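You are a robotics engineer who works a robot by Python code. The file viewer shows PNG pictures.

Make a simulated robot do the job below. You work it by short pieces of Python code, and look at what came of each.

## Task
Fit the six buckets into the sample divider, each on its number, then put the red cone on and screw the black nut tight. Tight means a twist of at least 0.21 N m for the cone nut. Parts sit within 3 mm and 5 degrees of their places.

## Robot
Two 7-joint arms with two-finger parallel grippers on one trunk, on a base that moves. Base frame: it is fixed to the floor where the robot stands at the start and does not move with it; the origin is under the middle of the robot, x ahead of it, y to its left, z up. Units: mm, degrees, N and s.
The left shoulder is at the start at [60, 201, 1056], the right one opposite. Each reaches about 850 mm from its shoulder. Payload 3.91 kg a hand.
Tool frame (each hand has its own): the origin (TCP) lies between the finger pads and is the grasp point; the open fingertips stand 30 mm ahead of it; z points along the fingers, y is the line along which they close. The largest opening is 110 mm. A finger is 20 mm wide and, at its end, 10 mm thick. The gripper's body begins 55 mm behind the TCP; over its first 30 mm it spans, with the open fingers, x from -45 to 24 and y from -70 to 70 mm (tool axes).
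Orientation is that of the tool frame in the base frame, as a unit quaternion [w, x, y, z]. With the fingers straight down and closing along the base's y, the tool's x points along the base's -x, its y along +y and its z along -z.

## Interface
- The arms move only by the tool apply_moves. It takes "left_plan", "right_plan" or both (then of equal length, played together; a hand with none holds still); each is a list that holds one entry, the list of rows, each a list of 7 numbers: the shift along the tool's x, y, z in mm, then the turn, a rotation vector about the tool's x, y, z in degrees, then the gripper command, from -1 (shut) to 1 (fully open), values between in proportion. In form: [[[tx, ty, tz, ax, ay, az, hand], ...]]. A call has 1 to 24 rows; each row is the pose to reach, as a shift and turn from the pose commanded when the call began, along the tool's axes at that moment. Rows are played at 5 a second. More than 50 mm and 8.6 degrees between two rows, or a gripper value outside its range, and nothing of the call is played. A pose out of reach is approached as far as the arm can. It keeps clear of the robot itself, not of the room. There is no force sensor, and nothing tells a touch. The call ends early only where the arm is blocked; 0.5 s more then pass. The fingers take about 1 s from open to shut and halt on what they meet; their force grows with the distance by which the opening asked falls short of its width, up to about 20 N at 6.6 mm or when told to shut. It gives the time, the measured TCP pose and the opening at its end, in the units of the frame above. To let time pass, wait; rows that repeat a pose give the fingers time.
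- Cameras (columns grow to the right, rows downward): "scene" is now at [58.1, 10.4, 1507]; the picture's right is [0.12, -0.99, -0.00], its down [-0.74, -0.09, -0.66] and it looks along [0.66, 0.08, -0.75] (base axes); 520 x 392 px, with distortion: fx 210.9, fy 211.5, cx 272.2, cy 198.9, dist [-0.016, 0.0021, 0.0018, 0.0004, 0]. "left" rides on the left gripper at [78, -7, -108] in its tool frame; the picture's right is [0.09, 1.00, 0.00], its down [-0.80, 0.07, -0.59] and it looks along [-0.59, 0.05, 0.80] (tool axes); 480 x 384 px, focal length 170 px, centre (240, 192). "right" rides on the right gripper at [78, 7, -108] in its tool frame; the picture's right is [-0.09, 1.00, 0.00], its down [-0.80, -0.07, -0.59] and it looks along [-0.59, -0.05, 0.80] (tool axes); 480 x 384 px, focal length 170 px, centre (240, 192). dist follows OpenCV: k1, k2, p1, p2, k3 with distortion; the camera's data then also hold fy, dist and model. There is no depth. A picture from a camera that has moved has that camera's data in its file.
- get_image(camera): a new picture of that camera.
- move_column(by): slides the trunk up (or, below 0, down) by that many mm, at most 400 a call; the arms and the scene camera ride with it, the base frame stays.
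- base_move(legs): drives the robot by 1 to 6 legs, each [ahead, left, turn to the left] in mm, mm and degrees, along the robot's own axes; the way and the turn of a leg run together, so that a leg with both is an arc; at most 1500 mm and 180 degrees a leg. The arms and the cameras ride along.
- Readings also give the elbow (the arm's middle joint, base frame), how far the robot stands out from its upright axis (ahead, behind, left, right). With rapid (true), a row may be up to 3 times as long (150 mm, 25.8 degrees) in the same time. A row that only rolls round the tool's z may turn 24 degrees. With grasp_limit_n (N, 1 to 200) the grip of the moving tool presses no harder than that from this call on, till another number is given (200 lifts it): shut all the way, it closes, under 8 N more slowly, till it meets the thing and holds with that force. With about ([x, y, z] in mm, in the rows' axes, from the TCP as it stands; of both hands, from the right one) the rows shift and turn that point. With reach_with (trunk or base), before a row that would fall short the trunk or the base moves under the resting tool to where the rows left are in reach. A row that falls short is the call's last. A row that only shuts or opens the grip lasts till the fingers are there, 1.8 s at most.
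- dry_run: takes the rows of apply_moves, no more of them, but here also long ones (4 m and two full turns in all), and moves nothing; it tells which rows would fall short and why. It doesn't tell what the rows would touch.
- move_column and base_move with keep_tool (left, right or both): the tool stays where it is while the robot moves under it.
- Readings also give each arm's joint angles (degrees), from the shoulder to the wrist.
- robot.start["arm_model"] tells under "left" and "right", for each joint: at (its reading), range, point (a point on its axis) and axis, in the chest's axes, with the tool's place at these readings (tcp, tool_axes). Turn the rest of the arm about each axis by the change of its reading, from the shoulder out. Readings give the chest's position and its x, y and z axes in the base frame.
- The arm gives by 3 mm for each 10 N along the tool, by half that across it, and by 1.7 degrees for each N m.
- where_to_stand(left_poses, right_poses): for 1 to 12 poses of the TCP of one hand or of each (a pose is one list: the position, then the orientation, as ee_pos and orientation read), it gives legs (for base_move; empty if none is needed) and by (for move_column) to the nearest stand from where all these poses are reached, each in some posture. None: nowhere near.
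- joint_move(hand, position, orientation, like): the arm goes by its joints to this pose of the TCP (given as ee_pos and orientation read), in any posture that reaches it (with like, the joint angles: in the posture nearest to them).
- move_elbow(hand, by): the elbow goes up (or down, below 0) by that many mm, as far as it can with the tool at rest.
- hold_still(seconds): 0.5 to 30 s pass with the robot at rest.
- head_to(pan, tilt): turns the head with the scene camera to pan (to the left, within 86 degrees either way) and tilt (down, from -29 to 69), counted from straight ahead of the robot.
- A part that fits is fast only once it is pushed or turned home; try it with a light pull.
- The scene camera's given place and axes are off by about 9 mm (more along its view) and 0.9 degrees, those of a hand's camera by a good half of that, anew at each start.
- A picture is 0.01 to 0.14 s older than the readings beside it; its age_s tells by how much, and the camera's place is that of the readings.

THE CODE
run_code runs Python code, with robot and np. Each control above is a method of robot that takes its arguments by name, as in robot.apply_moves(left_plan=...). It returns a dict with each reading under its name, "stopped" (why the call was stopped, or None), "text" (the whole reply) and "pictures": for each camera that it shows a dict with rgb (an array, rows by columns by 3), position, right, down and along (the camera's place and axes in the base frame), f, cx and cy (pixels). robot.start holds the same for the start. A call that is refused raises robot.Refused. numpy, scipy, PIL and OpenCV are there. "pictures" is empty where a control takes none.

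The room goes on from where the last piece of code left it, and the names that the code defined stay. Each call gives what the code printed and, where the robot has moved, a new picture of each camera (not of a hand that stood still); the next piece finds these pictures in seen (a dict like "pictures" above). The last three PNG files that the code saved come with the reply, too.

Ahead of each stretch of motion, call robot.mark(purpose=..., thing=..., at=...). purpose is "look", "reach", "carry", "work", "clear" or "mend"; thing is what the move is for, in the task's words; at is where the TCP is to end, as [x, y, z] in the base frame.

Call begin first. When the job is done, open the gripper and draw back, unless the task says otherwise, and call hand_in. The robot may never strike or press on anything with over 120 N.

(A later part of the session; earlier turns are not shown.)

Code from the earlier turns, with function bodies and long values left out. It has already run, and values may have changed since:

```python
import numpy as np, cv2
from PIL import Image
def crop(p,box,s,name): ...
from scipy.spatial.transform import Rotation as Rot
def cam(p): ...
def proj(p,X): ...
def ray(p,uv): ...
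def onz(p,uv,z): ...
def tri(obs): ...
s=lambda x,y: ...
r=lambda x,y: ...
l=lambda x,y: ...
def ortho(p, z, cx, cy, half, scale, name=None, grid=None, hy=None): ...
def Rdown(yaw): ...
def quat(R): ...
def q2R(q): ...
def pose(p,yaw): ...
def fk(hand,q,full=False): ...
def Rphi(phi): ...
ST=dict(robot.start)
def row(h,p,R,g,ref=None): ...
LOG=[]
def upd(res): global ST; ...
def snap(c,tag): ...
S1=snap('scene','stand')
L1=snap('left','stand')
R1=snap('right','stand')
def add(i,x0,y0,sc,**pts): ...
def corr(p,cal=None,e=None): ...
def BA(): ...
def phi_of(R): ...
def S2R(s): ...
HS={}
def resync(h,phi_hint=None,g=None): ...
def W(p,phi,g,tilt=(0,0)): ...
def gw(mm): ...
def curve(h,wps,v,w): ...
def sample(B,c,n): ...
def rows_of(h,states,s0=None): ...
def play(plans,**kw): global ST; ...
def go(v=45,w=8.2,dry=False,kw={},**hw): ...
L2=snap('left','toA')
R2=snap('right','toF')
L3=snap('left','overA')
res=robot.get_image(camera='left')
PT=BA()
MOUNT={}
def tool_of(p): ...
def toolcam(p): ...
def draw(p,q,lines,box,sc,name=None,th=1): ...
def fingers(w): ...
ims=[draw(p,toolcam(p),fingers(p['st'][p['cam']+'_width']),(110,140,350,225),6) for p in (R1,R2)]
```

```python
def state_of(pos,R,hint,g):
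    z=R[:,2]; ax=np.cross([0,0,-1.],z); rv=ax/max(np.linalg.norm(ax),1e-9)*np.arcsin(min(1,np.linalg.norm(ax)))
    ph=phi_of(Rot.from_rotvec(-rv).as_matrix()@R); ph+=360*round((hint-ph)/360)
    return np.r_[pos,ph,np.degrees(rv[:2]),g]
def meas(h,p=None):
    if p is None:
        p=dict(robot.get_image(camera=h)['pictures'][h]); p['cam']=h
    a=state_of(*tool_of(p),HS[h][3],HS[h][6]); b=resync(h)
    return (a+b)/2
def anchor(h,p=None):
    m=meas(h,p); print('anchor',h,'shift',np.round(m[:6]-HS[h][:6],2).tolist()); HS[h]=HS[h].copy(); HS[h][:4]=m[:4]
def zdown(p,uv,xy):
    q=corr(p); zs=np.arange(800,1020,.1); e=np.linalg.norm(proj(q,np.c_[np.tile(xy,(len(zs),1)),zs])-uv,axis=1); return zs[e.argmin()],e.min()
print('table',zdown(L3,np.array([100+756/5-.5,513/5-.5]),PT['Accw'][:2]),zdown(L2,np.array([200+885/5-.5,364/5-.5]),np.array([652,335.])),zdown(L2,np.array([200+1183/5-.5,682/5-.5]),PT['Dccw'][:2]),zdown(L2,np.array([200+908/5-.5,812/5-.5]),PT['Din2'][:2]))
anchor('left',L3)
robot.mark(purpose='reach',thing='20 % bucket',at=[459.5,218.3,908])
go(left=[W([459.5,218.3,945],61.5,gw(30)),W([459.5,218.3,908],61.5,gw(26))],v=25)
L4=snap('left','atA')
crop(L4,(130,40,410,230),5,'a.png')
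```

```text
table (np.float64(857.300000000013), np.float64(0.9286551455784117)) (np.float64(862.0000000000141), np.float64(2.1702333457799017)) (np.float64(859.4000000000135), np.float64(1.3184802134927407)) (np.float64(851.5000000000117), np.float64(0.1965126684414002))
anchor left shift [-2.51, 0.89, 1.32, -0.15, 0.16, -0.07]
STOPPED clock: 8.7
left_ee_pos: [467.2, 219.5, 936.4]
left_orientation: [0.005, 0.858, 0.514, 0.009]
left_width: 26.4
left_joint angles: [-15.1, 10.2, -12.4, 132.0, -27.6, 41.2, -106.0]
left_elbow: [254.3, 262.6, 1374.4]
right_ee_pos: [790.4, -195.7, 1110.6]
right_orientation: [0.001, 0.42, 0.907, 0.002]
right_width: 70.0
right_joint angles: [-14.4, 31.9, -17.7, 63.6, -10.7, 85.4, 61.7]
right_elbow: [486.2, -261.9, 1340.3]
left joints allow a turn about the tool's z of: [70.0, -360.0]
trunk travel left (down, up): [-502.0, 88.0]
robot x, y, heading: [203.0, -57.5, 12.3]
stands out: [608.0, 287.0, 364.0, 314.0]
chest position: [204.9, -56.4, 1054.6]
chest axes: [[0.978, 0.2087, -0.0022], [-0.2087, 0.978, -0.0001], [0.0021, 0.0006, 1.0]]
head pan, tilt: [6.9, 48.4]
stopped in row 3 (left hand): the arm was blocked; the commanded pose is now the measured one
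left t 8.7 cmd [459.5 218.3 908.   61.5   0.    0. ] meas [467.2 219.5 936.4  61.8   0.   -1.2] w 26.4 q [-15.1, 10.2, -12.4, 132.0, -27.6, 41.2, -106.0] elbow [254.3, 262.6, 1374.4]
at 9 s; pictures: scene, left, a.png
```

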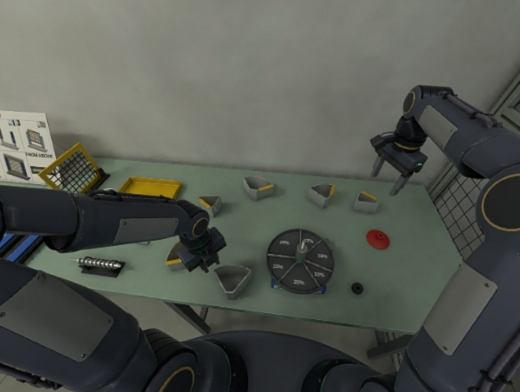

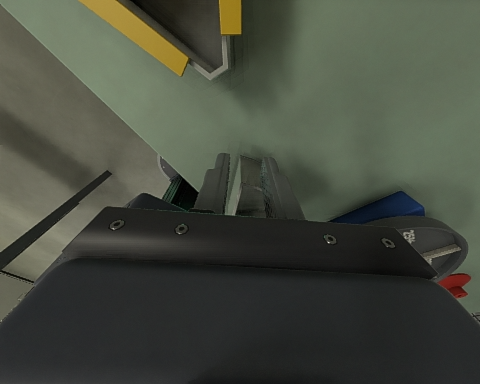

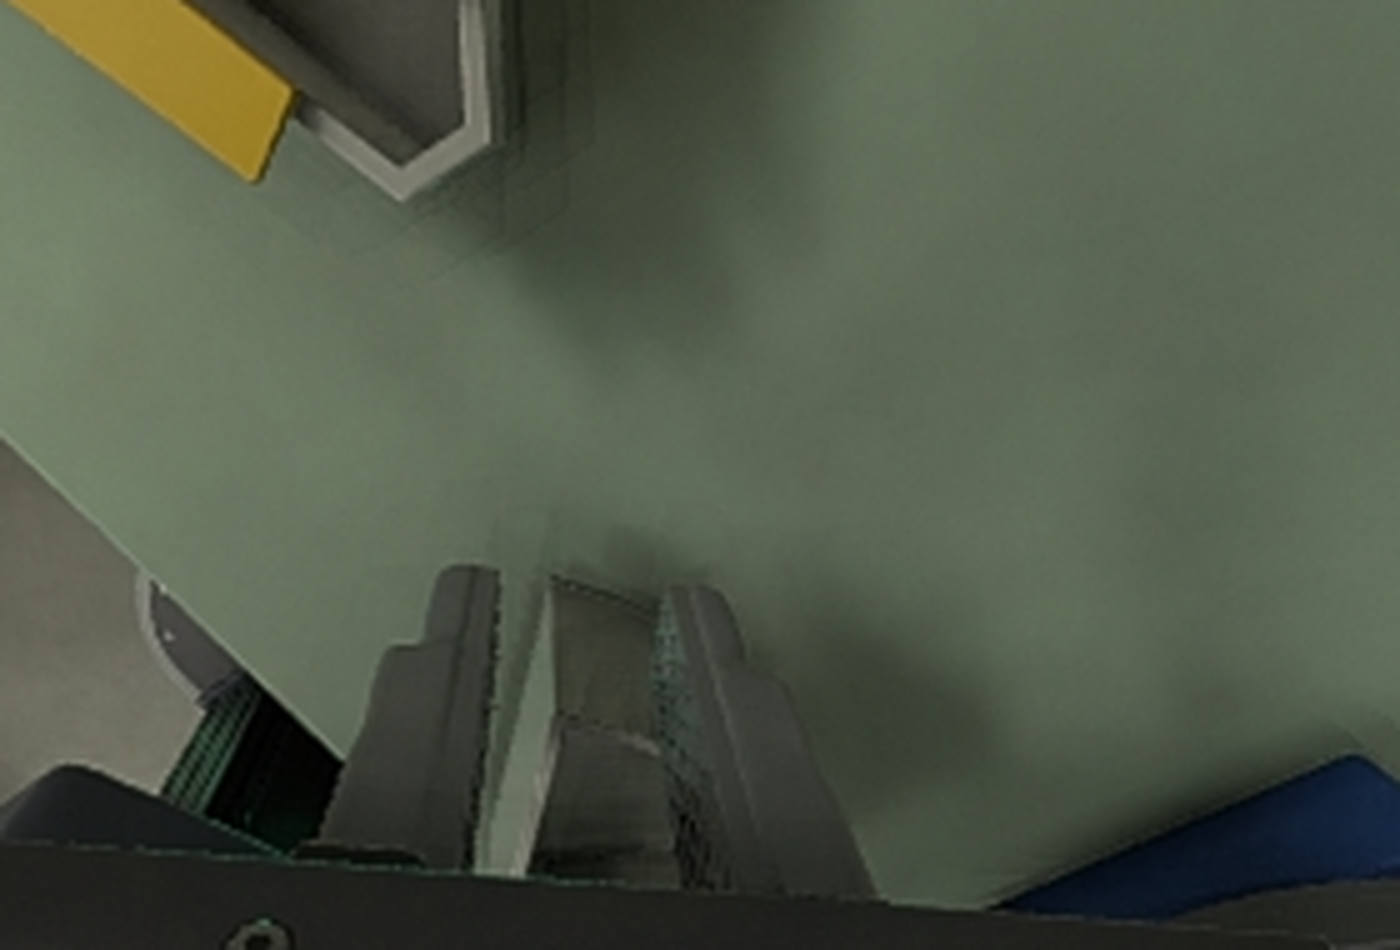

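```python
S4=snap('scene','atA'); S3=dict(seen['scene'])
for i,p in enumerate(LOG): p['i']=i
print(tool_of(L4)[0],meas('left',L4))
q=corr(L4)
print('top',onz(q,(130+555/5-.5,40+715/5-.5),914),'bottom',onz(q,(130+555/5-.5,40+577/5-.5),855))
print('wall far',onz(q,(130+520/5-.5,40+870/5-.5),914))
print('B corners',onz(q,(130+402/5-.5,40+185/5-.5),914),onz(corr(L3),(100+637/5-.5,355/5-.5),914))
a=np.array(Image.fromarray(S1['rgb']).crop((155,215,275,315)).resize((720,600),Image.LANCZOS))
b=np.array(Image.fromarray(S4['rgb']).crop((155,215,275,315)).resize((720,600),Image.LANCZOS))
Image.fromarray(np.hstack([a,b])).save('a.png')
ortho(corr(S4),914,460,200,110,4,'b.png',20,hy=170);
```

```text
[466.5 218.9 937.2] [466.8 219.2 936.8  61.9   0.1  -1.1  -0.5]
top [458.5 208.2 914. ] bottom [459.4 208.1 855. ]
wall far [437.4 176.1 914. ]
B corners [471.2 288.  914. ] [469.8 288.5 914. ]
at 9 s; pictures: a.png, b.png
```

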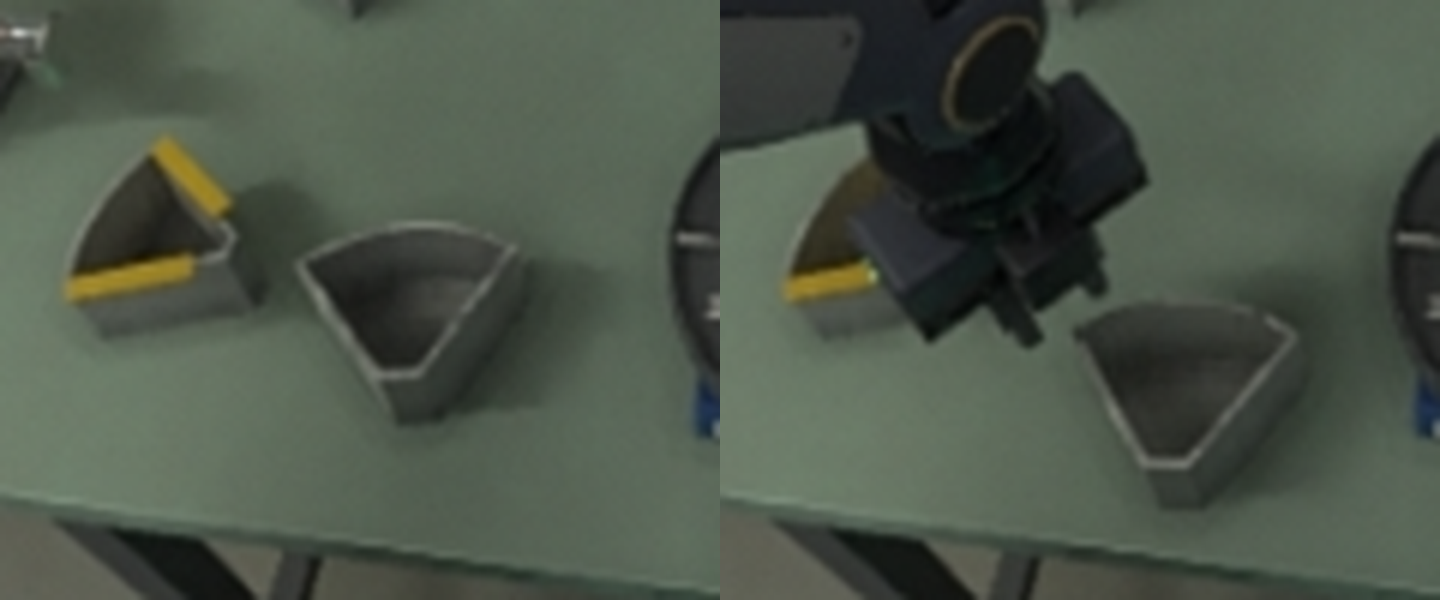

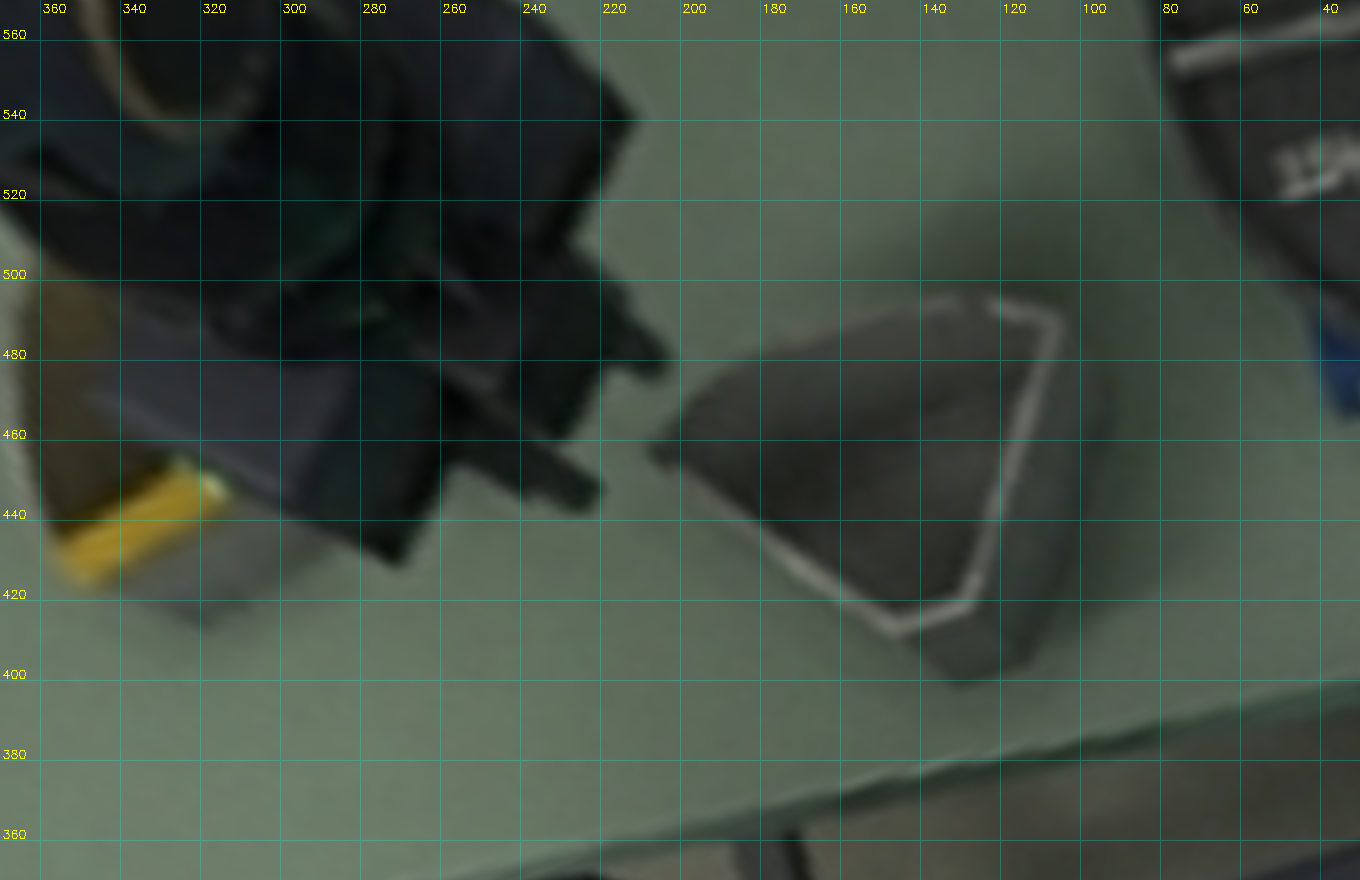

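```python
HS['left']=meas('left',L4)
robot.mark(purpose='mend',thing='20 % bucket, which slid away',at=[437.5,177.7,960])
go(left=[W([468,221,955],61,gw(32),(0,-.6)),W([457,205,968],58,gw(38)),W([437.5,177.7,962],55.5,gw(40))],v=18)
L5=snap('left','overA2')
crop(L5,(130,40,410,230),5,'a.png')
print(meas('left',L5))
```

```text
left t 10.9 cmd [437.5 177.7 962.   55.5   0.    0. ] meas [434.8 178.7 965.1  55.4   0.2  -0. ] w 40.2 q [-21.0, 3.6, -6.3, 136.1, -25.9, 48.5, -103.3] elbow [216.5, 261.7, 1377.9]
[434.1 178.7 964.3  55.4   0.1  -0.   -0.3]
at 11 s; pictures: scene, left, a.png
```

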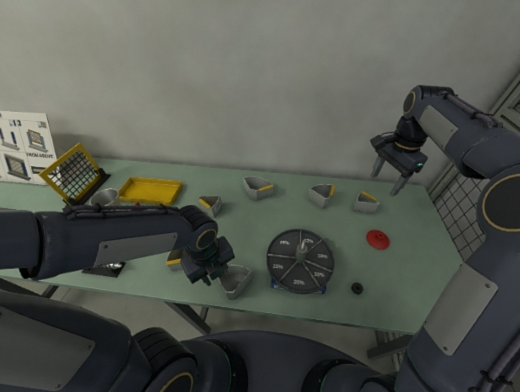

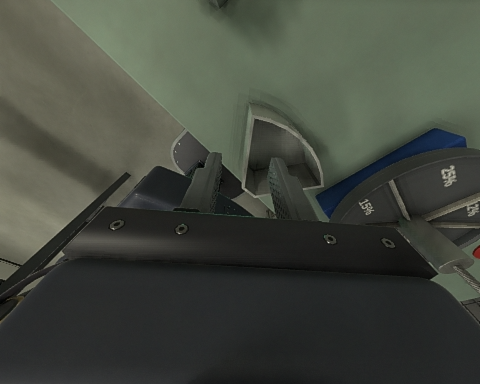

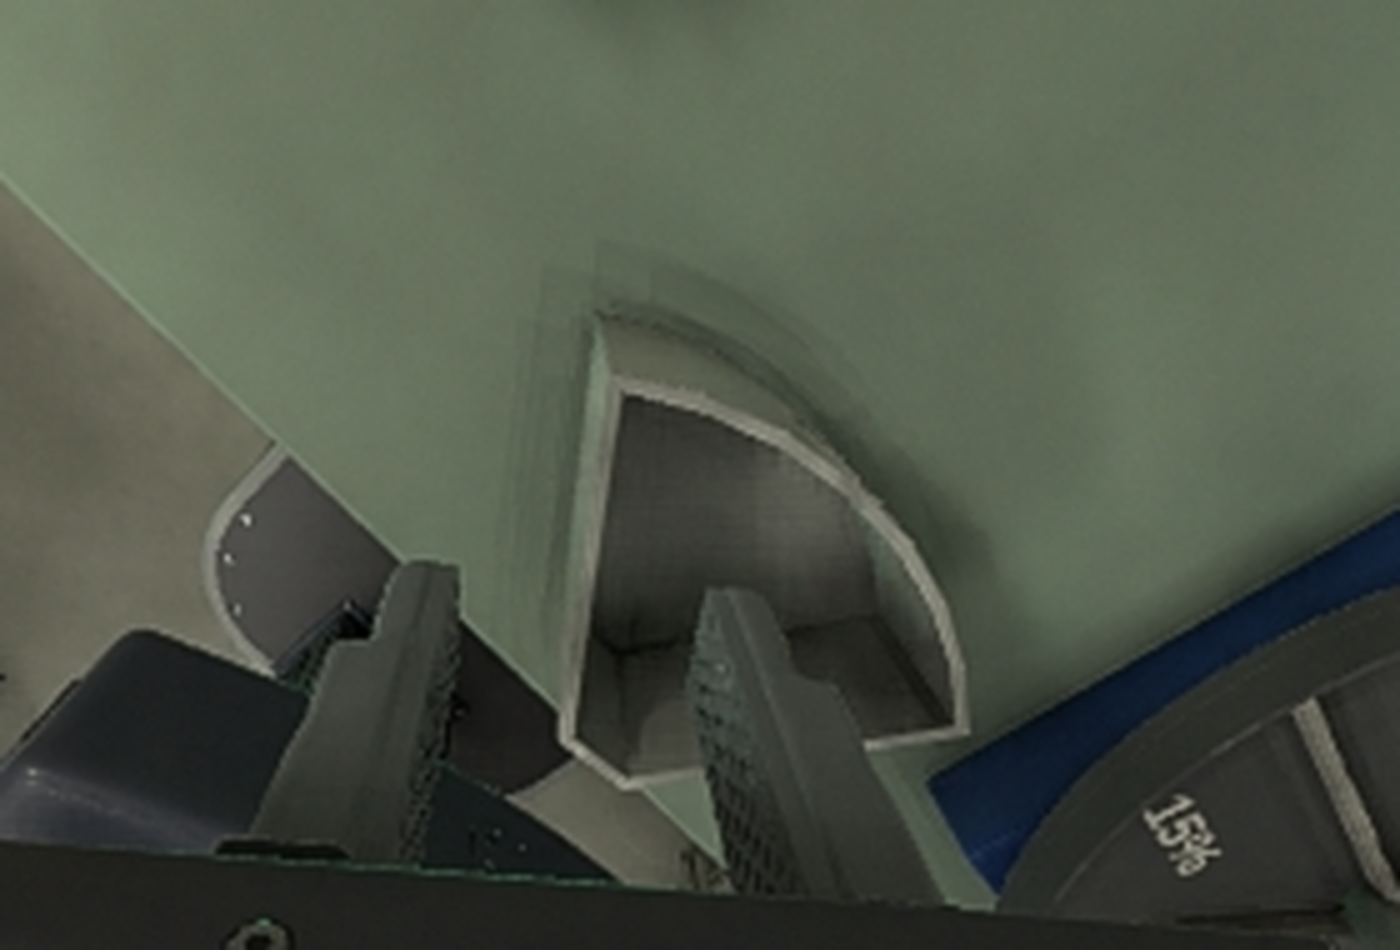

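```python
def px(x0,y0,sc,x,y): return np.array([x0+x/sc-.5,y0+y/sc-.5])
q=corr(L5)
A5=np.array([onz(q,px(130,40,5,*u),914) for u in((615,386),(568,738),(629,781),(963,730))]); print(A5)
A3=np.array([onz(corr(L3),px(100,0,5,*u),914) for u in((771,570),(724,908),(780,955),(1098,900))]); print(A3)
for A in(A3,A5):
    d=np.roll(A,-1,0)-A; print(np.linalg.norm(d,axis=1),np.degrees(np.arctan2(d[:,1],d[:,0])))
print(zdown(L5,px(130,40,5,598,316),A5[0,:2]+[-.3,2]))
for p in (L2,L3,L4,L5):
    st=p['st']; t,Rt=fk('left',st['left_joint angles']); C=np.array(st['chest axes']).T
    print(p['tag'],C@t+st['chest position'],st['left_ee_pos'],tool_of(p)[0],st['chest position'],st['trunk travel left (down, up)'])
```

```text
[[456.8 207.1 914. ]
 [414.9 147.2 914. ]
 [421.3 129.9 914. ]
 [491.2 107.1 914. ]]
[[478.2 250.2 914. ]
 [442.5 186.  914. ]
 [449.8 168.2 914. ]
 [522.7 154.1 914. ]]
[ 73.4  19.3  74.3 105.9] [-119.1  -67.7  -10.9  114.9]
[ 73.   18.4  73.5 105.7] [-125.   -69.7  -18.1  109. ]
(np.float64(857.5000000000131), np.float64(0.4580385735800783))
toA [ 477.9  201.6 1089.7] [477.6, 200.2, 1089.7] [ 475.7  201.  1089.9] [205.1, -55.6, 1055.2] [-500.0, 90.0]
overA [458.3 221.6 976. ] [456.6, 221.3, 976.0] [456.4 220.5 976.6] [205.0, -55.6, 1055.2] [-500.0, 90.0]
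atA [466.2 220.  936.7] [467.2, 219.5, 936.4] [466.5 218.9 937.2] [204.9, -56.4, 1054.6] [-502.0, 88.0]
overA2 [434.3 177.9 964. ] [434.8, 178.7, 965.1] [433.5 178.8 963.5] [203.7, -57.6, 1055.9] [-502.0, 88.0]
at 11 s; pictures: none, as the robot has not moved
```

```python
anchor('left',L5)
robot.mark(purpose='reach',thing='20 % bucket',at=[436,177.3,908])
go(left=[W([436,177.3,937],55,gw(40))],v=8)
L6=snap('left','inA')
crop(L6,(130,40,410,230),5,'a.png')
print(meas('left',L6),ST['robot x, y, heading'],ST['chest position'])
```

```text
anchor left shift [-3.36, 1.05, 2.3, -0.12, 0.11, -0.05]
left t 12.1 cmd [436.  177.3 937.   55.    0.    0. ] meas [436.7 177.8 936.7  55.4   0.2  -0. ] w 40.2 q [-19.9, 8.9, -7.4, 138.0, -28.8, 41.3, -101.1] elbow [247.7, 256.4, 1374.3]
[436.2 178.2 936.2  55.4   0.1  -0.   -0.3] [202.8, -57.5, 12.4] [203.8, -57.7, 1055.9]
at 12 s; pictures: scene, left, a.png
```

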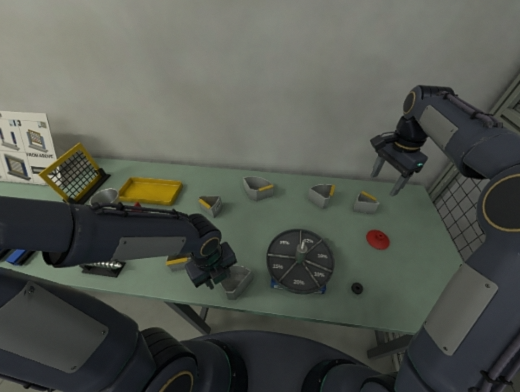

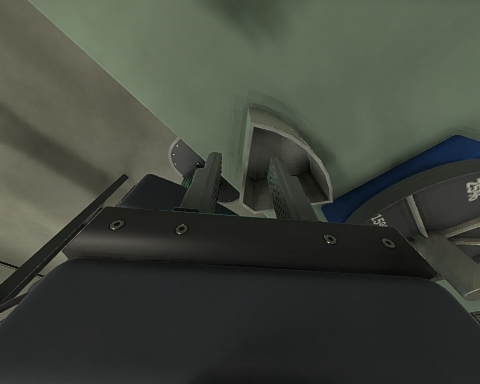

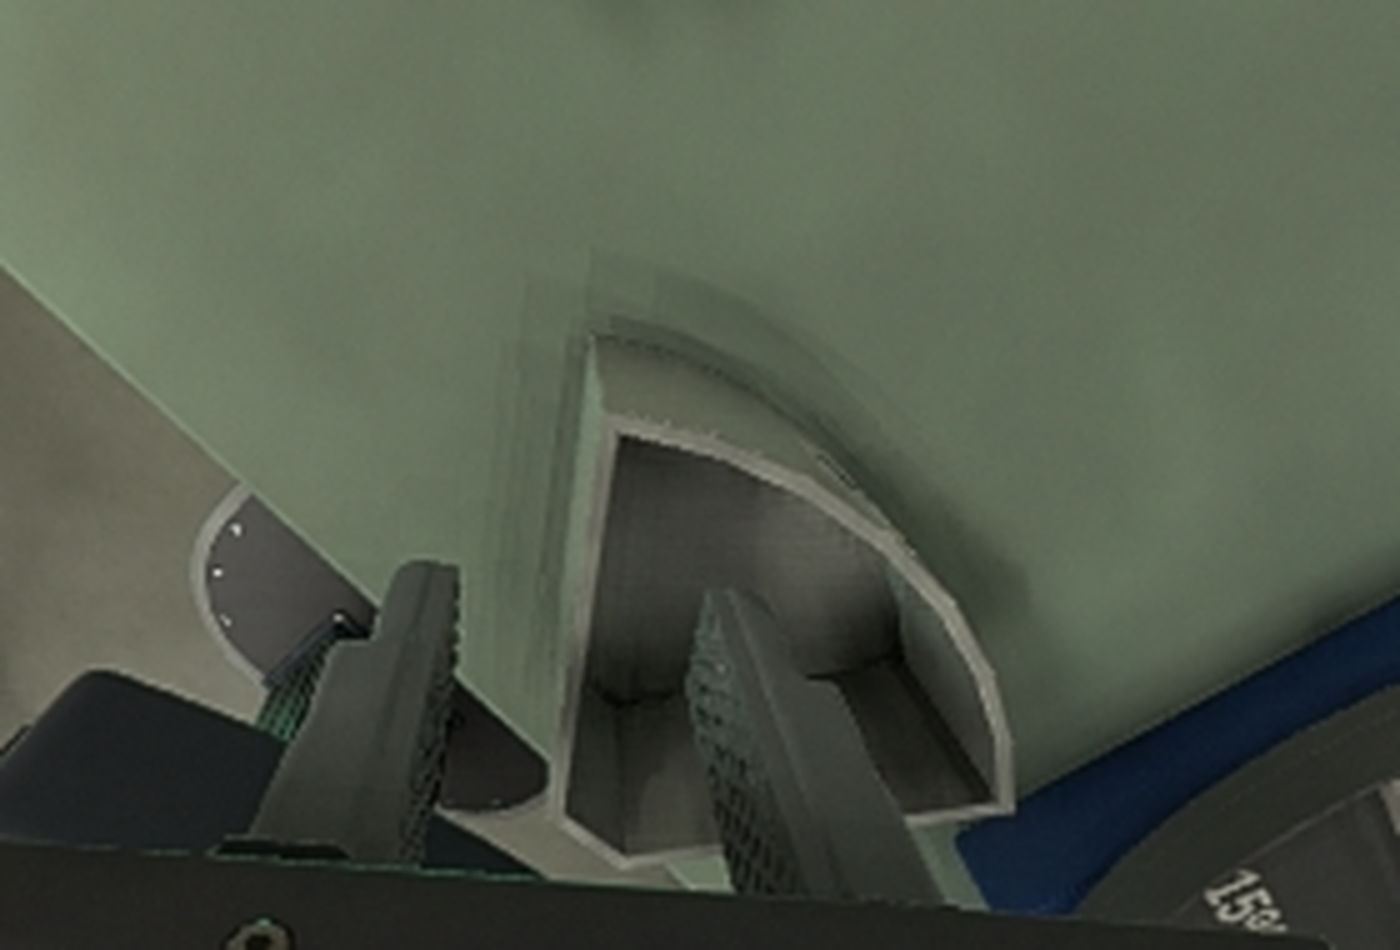

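```python
for i,p in enumerate(LOG): p['i']=i
add(L5['i'],130,40,5,A2ccw=(615,386),A2in2=(568,738),A2in1=(629,781),A2cw=(963,730))
add(L6['i'],130,40,5,A2ccw=(611,424),A2in2=(558,815),A2in1=(625,862),A2cw=(1008,808))
add(S4['i'],155,215,6,A2ccw=(1080-720,335),A2in2=(1148-720,464),A2in1=(1193-720,463),A2cw=(1295-720,333))
PT=BA(); print({k:v for k,v in PT.items() if k[:2]=='A2'})
res=go(left=[W([436,177,908],55,gw(22))],v=8)
if not res['stopped']:
    play({'left':[W(HS['left'][:3],55,-1)]})
L7=snap('left','gripA')
crop(L7,(130,40,410,230),5,'a.png')
print(meas('left',L7))
```

```text
scene [5.12, -5.67, 7.67, 0.63, -0.02, -0.32]
left [-3.62, 3.44, 7.65, -0.2, -0.09, -0.36]
right [1.37, 0.91, 3.52, -0.29, -0.09, 0.06]
rms 0.3236329948844171
{'A2ccw': array([457. , 206.6, 908.3]), 'A2cw': array([491.7, 107. , 912.9]), 'A2in1': array([420.4, 127.8, 910.3]), 'A2in2': array([414.1, 145.9, 910.6])}
left t 13.3 cmd [436. 177. 908.  55.   0.   0.] meas [437.6 176.8 907.2  54.9   0.    0.2] w 21.7 q [-18.8, 15.0, -9.0, 139.5, -32.6, 33.9, -98.5] elbow [278.8, 251.3, 1372.2]
left t 14.1 cmd [436. 177. 908.  55.   0.   0.] meas [437.3 176.6 905.8  54.9   0.3  -0.1] w 2.8 q [-19.2, 14.9, -9.2, 139.9, -33.4, 33.3, -97.6] elbow [278.8, 251.3, 1372.2]
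[436.6 175.8 906.8  54.9   0.3  -0.1  -1. ]
at 14 s; pictures: scene, left, a.png
```

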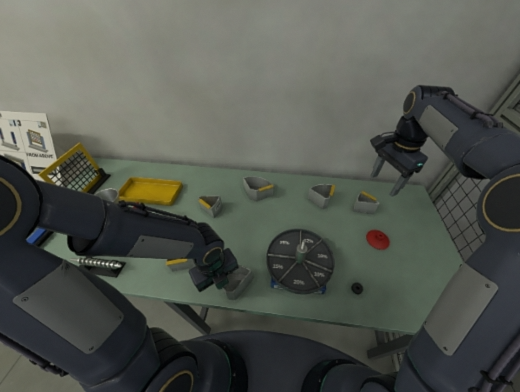

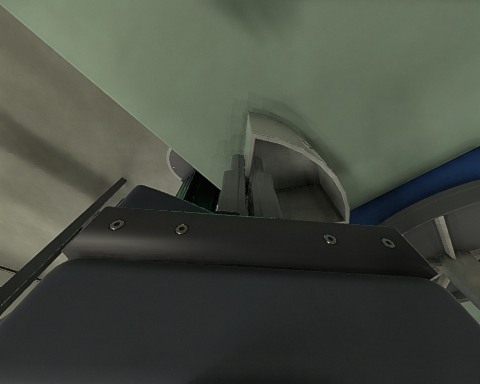

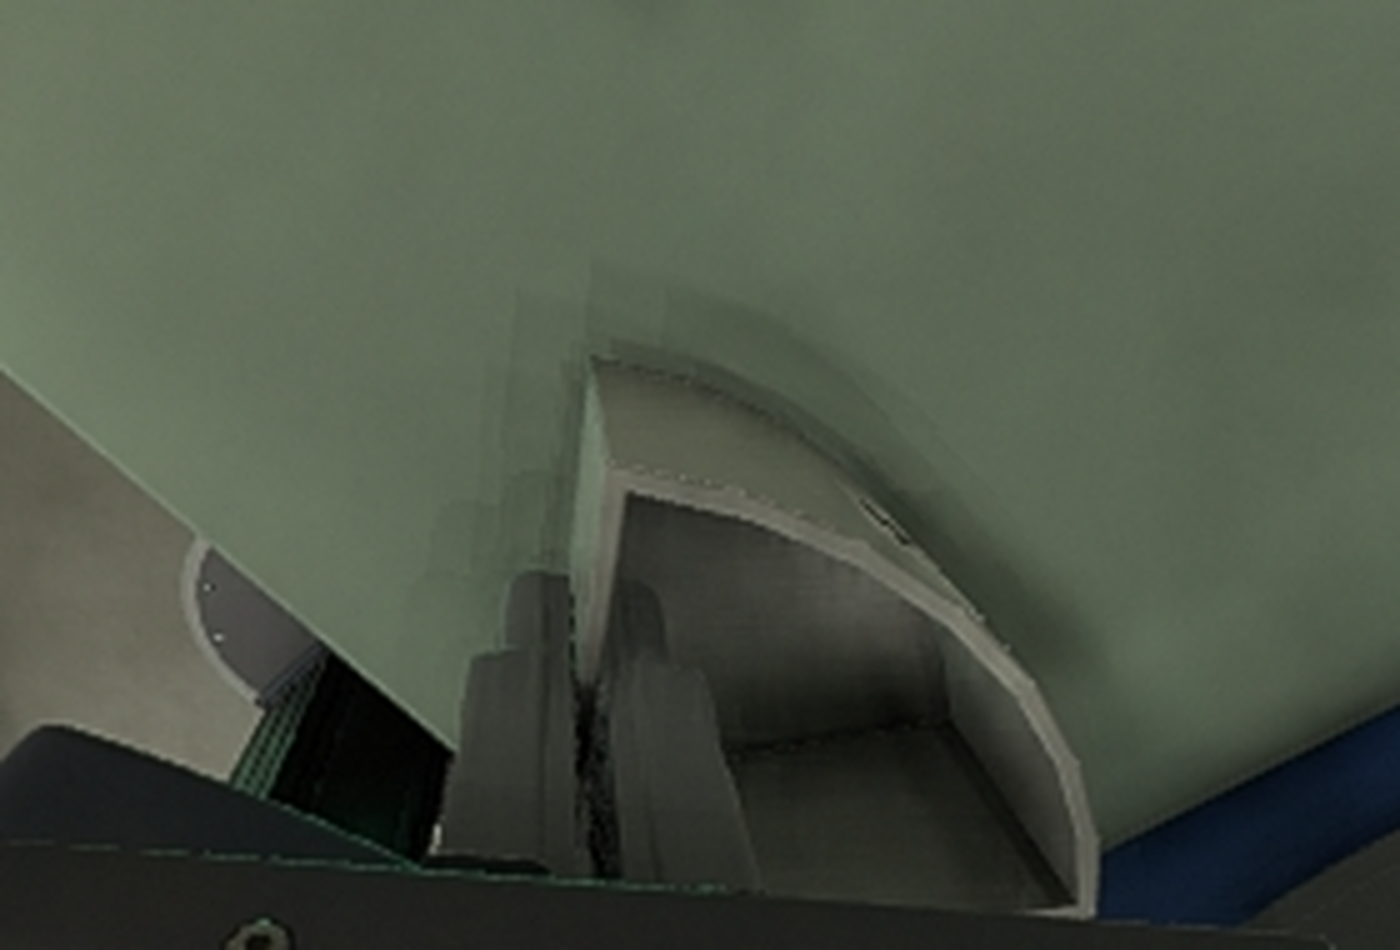

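```python
def u(a): return np.array([np.cos(np.radians(a)),np.sin(np.radians(a)),0.])
CEN=np.array([578.8,-18.,0])
def outline_local(pct,g=1.7,Ro=97.5,si=21,n=12):
    a=pct*1.8; so=np.sqrt(Ro**2-g*g); da=np.degrees(np.arcsin(g/Ro))
    pts=[si*u(a)+g*u(a-90)]+[Ro*u(t) for t in np.linspace(a-da,-a+da,n)]+[si*u(-a)+g*u(-a+90)]
    return np.array(pts+pts[:1])
def dens(Pn,step=3):
    out=[]
    for a,b in zip(Pn[:-1],Pn[1:]):
        k=max(1,int(np.linalg.norm(b-a)/step)); out+=[a+(b-a)*j/k for j in range(k)]
    return np.array(out)
def Rz(a): return Rot.from_euler('z',a,degrees=True).as_matrix()
def carry_check(st,pct,org,dang,dzb):
    # org: bucket origin in the hand's level frame (x along phi, y along phi+90); dang: mid direction minus phi
    O=dens(outline_local(pct))@Rz(dang).T+np.r_[org,0]
    for s_ in st:
        X=O@Rz(s_[3]).T+s_[:3]; d=np.linalg.norm(X[:,:2]-CEN[:2],axis=1)
        print(s_[:4],'bottom %.0f'%(s_[2]-dzb),'min dist to axis %.1f'%d.min(),'tcp %.0f'%np.linalg.norm(s_[:2]-CEN[:2]))
wps=[W([437,177,945],55,-1),W([450,155,1000],90,-1),W([480,50,1025],175,-1),W([510,-45,1012],222,-1),W([521.8,-63,1000],228,-1)]
pl=go(left=wps,v=32,w=8.2,dry=True)
carry_check(pl['left'],20,[-59.5,3.3],-36,54)
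```

```text
24 every row is in reach
[436.3 177.  925.2  55. ] bottom 871 min dist to axis 148.5 tcp 242
[438.  176.3 956.3  56.2] bottom 902 min dist to axis 147.0 tcp 240
[441.2 171.8 975.2  64.2] bottom 921 min dist to axis 144.1 tcp 234
[443.9 167.  985.6  72.2] bottom 932 min dist to axis 143.9 tcp 229
[446.6 162.  993.2  80.2] bottom 939 min dist to axis 146.1 tcp 223
[449.4 156.4 999.   88.2] bottom 945 min dist to axis 149.7 tcp 217
[ 452.2  149.8 1003.3   96.2] bottom 949 min dist to axis 151.1 tcp 210
[ 454.9  142.4 1007.3  104.2] bottom 953 min dist to axis 147.9 tcp 203
[ 457.5  134.3 1010.9  112.2] bottom 957 min dist to axis 140.9 tcp 195
[ 460.   125.5 1014.1  120.2] bottom 960 min dist to axis 133.2 tcp 186
[ 462.5  116.1 1016.9  128.2] bottom 963 min dist to axis 126.1 tcp 177
[ 465.1  106.  1019.4  136.2] bottom 965 min dist to axis 119.6 tcp 168
[ 467.8   95.4 1021.4  144.2] bottom 967 min dist to axis 113.5 tcp 159
[ 470.6   84.2 1023.   152.2] bottom 969 min dist to axis 107.8 tcp 149
[ 473.6   72.6 1024.2  160.2] bottom 970 min dist to axis 102.0 tcp 139
[ 476.9   60.6 1024.8  168.2] bottom 971 min dist to axis 94.5 tcp 129
[ 480.5   48.1 1025.   176.2] bottom 971 min dist to axis 86.2 tcp 118
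[ 484.2   34.9 1024.6  184.2] bottom 971 min dist to axis 77.9 tcp 108
[ 487.9   20.4 1023.5  192.2] bottom 969 min dist to axis 69.4 tcp 99
[ 492.2    4.8 1021.6  200.2] bottom 968 min dist to axis 60.7 tcp 90
[ 497.4  -12.2 1018.9  208.2] bottom 965 min dist to axis 51.9 tcp 82
[ 504.   -30.6 1015.3  216.2] bottom 961 min dist to axis 43.6 tcp 76
[ 513.4  -51.  1009.   224.2] bottom 955 min dist to axis 37.3 tcp 73
[ 521.8  -63.  1000.   228. ] bottom 946 min dist to axis 33.1 tcp 73
at 14 s; pictures: scene
```

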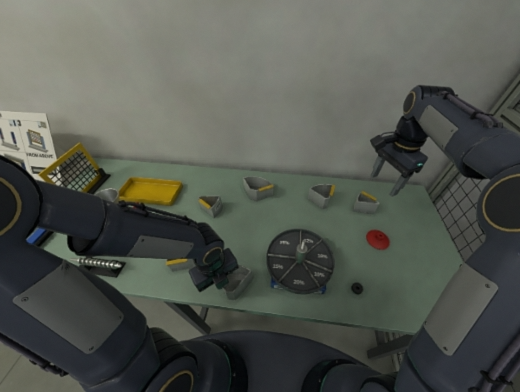

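```python
ZG_A=meas('left',L7)[2]
robot.mark(purpose='carry',thing='20 % bucket',at=[536.5,-60,957])
wps=[W([437,177,945],55,-1),W([450,155,1000],90,-1),W([478,50,1025],175,-1),W([505,-45,1012],222,-1),W([518,-64,1000],228,-1)]
go(left=wps,v=32,w=8.2)
L8=snap('left','hovA');S8=snap('scene','hovA')
crop(L8,(130,20,410,230),5,'a.png')
print(meas('left',L8))
```

```text
left t 19.5 cmd [ 518.  -64. 1000.  228.    0.    0.] meas [519.9 -64.  998.9 227.8  -0.3  -0.2] w 2.8 q [-57.6, 34.3, -8.2, 104.9, -9.7, 56.6, 92.3] elbow [329.3, 118.8, 1373.9]
[519.4 -64.  999.  227.8  -0.3  -0.2  -1. ]
at 20 s; pictures: scene, left, a.png
```

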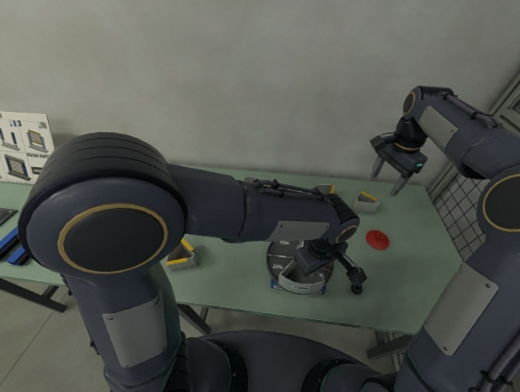

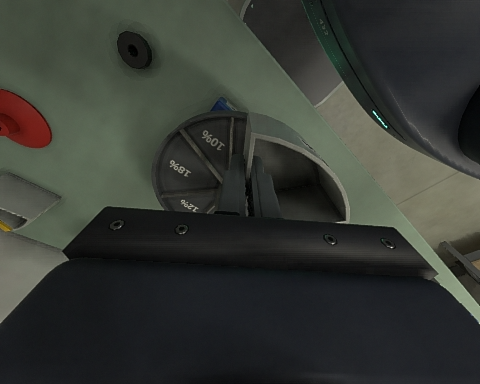

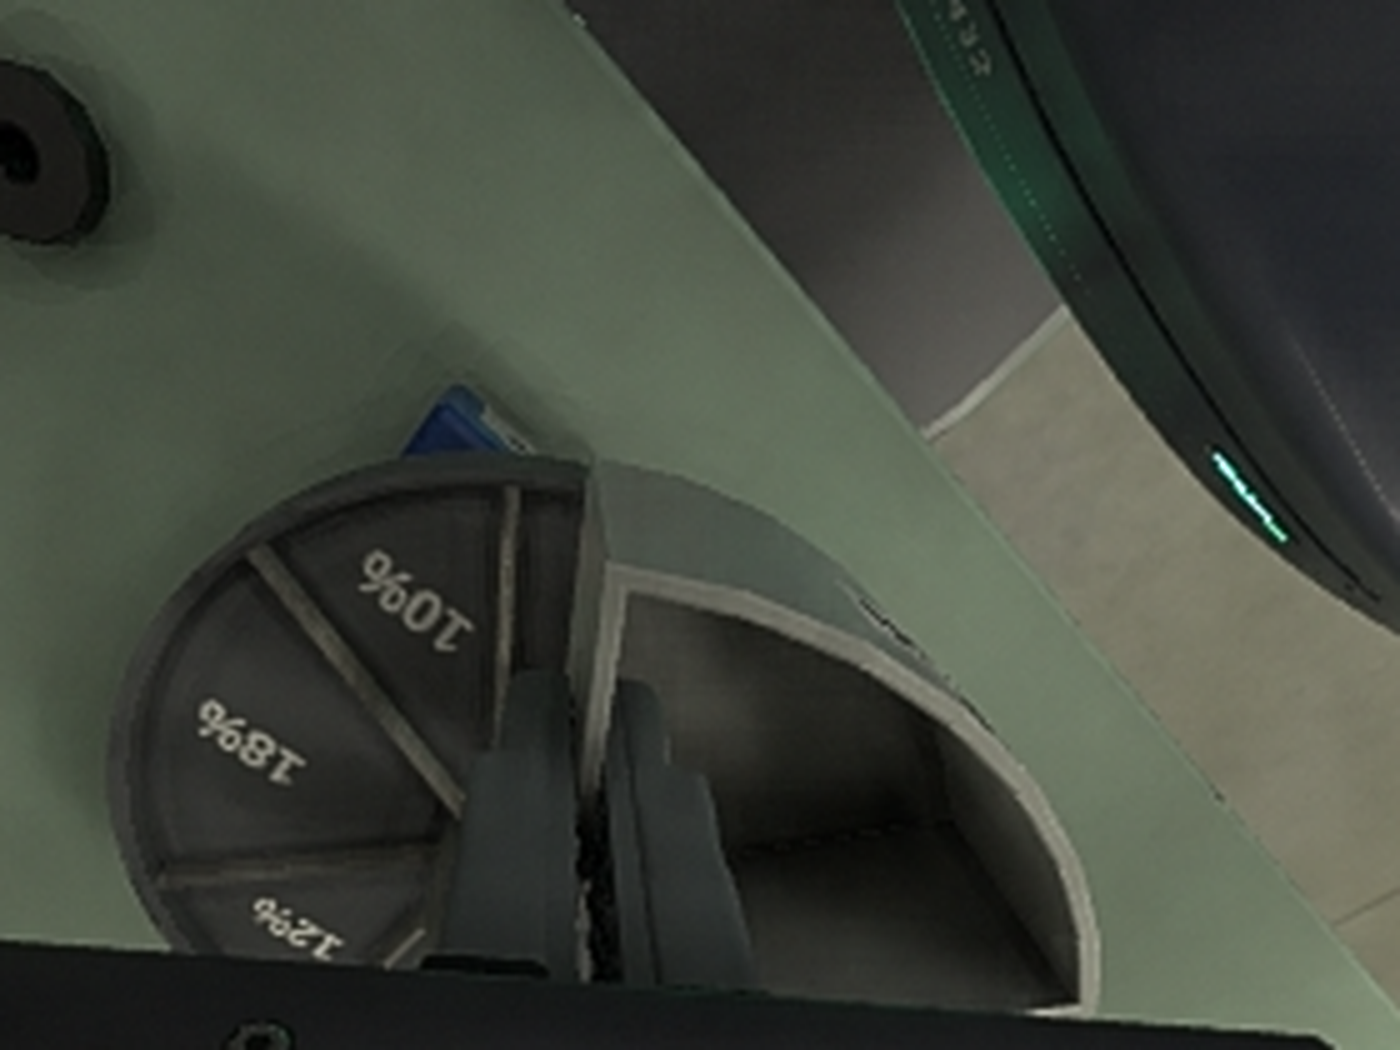

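```python
def bright(p,g=.6):
    q=dict(p); q['rgb']=(255*np.clip(p['rgb']/200.,0,1)**g).astype(np.uint8); return q
crop(bright(L8),(145,100,275,220),11,'a.png')
crop(bright(L5),(310,120,480,310),7,'b.png')
crop(bright(L6),(310,120,480,310),7,'c.png')
```

```text
at 20 s; pictures: a.png, b.png, c.png
```

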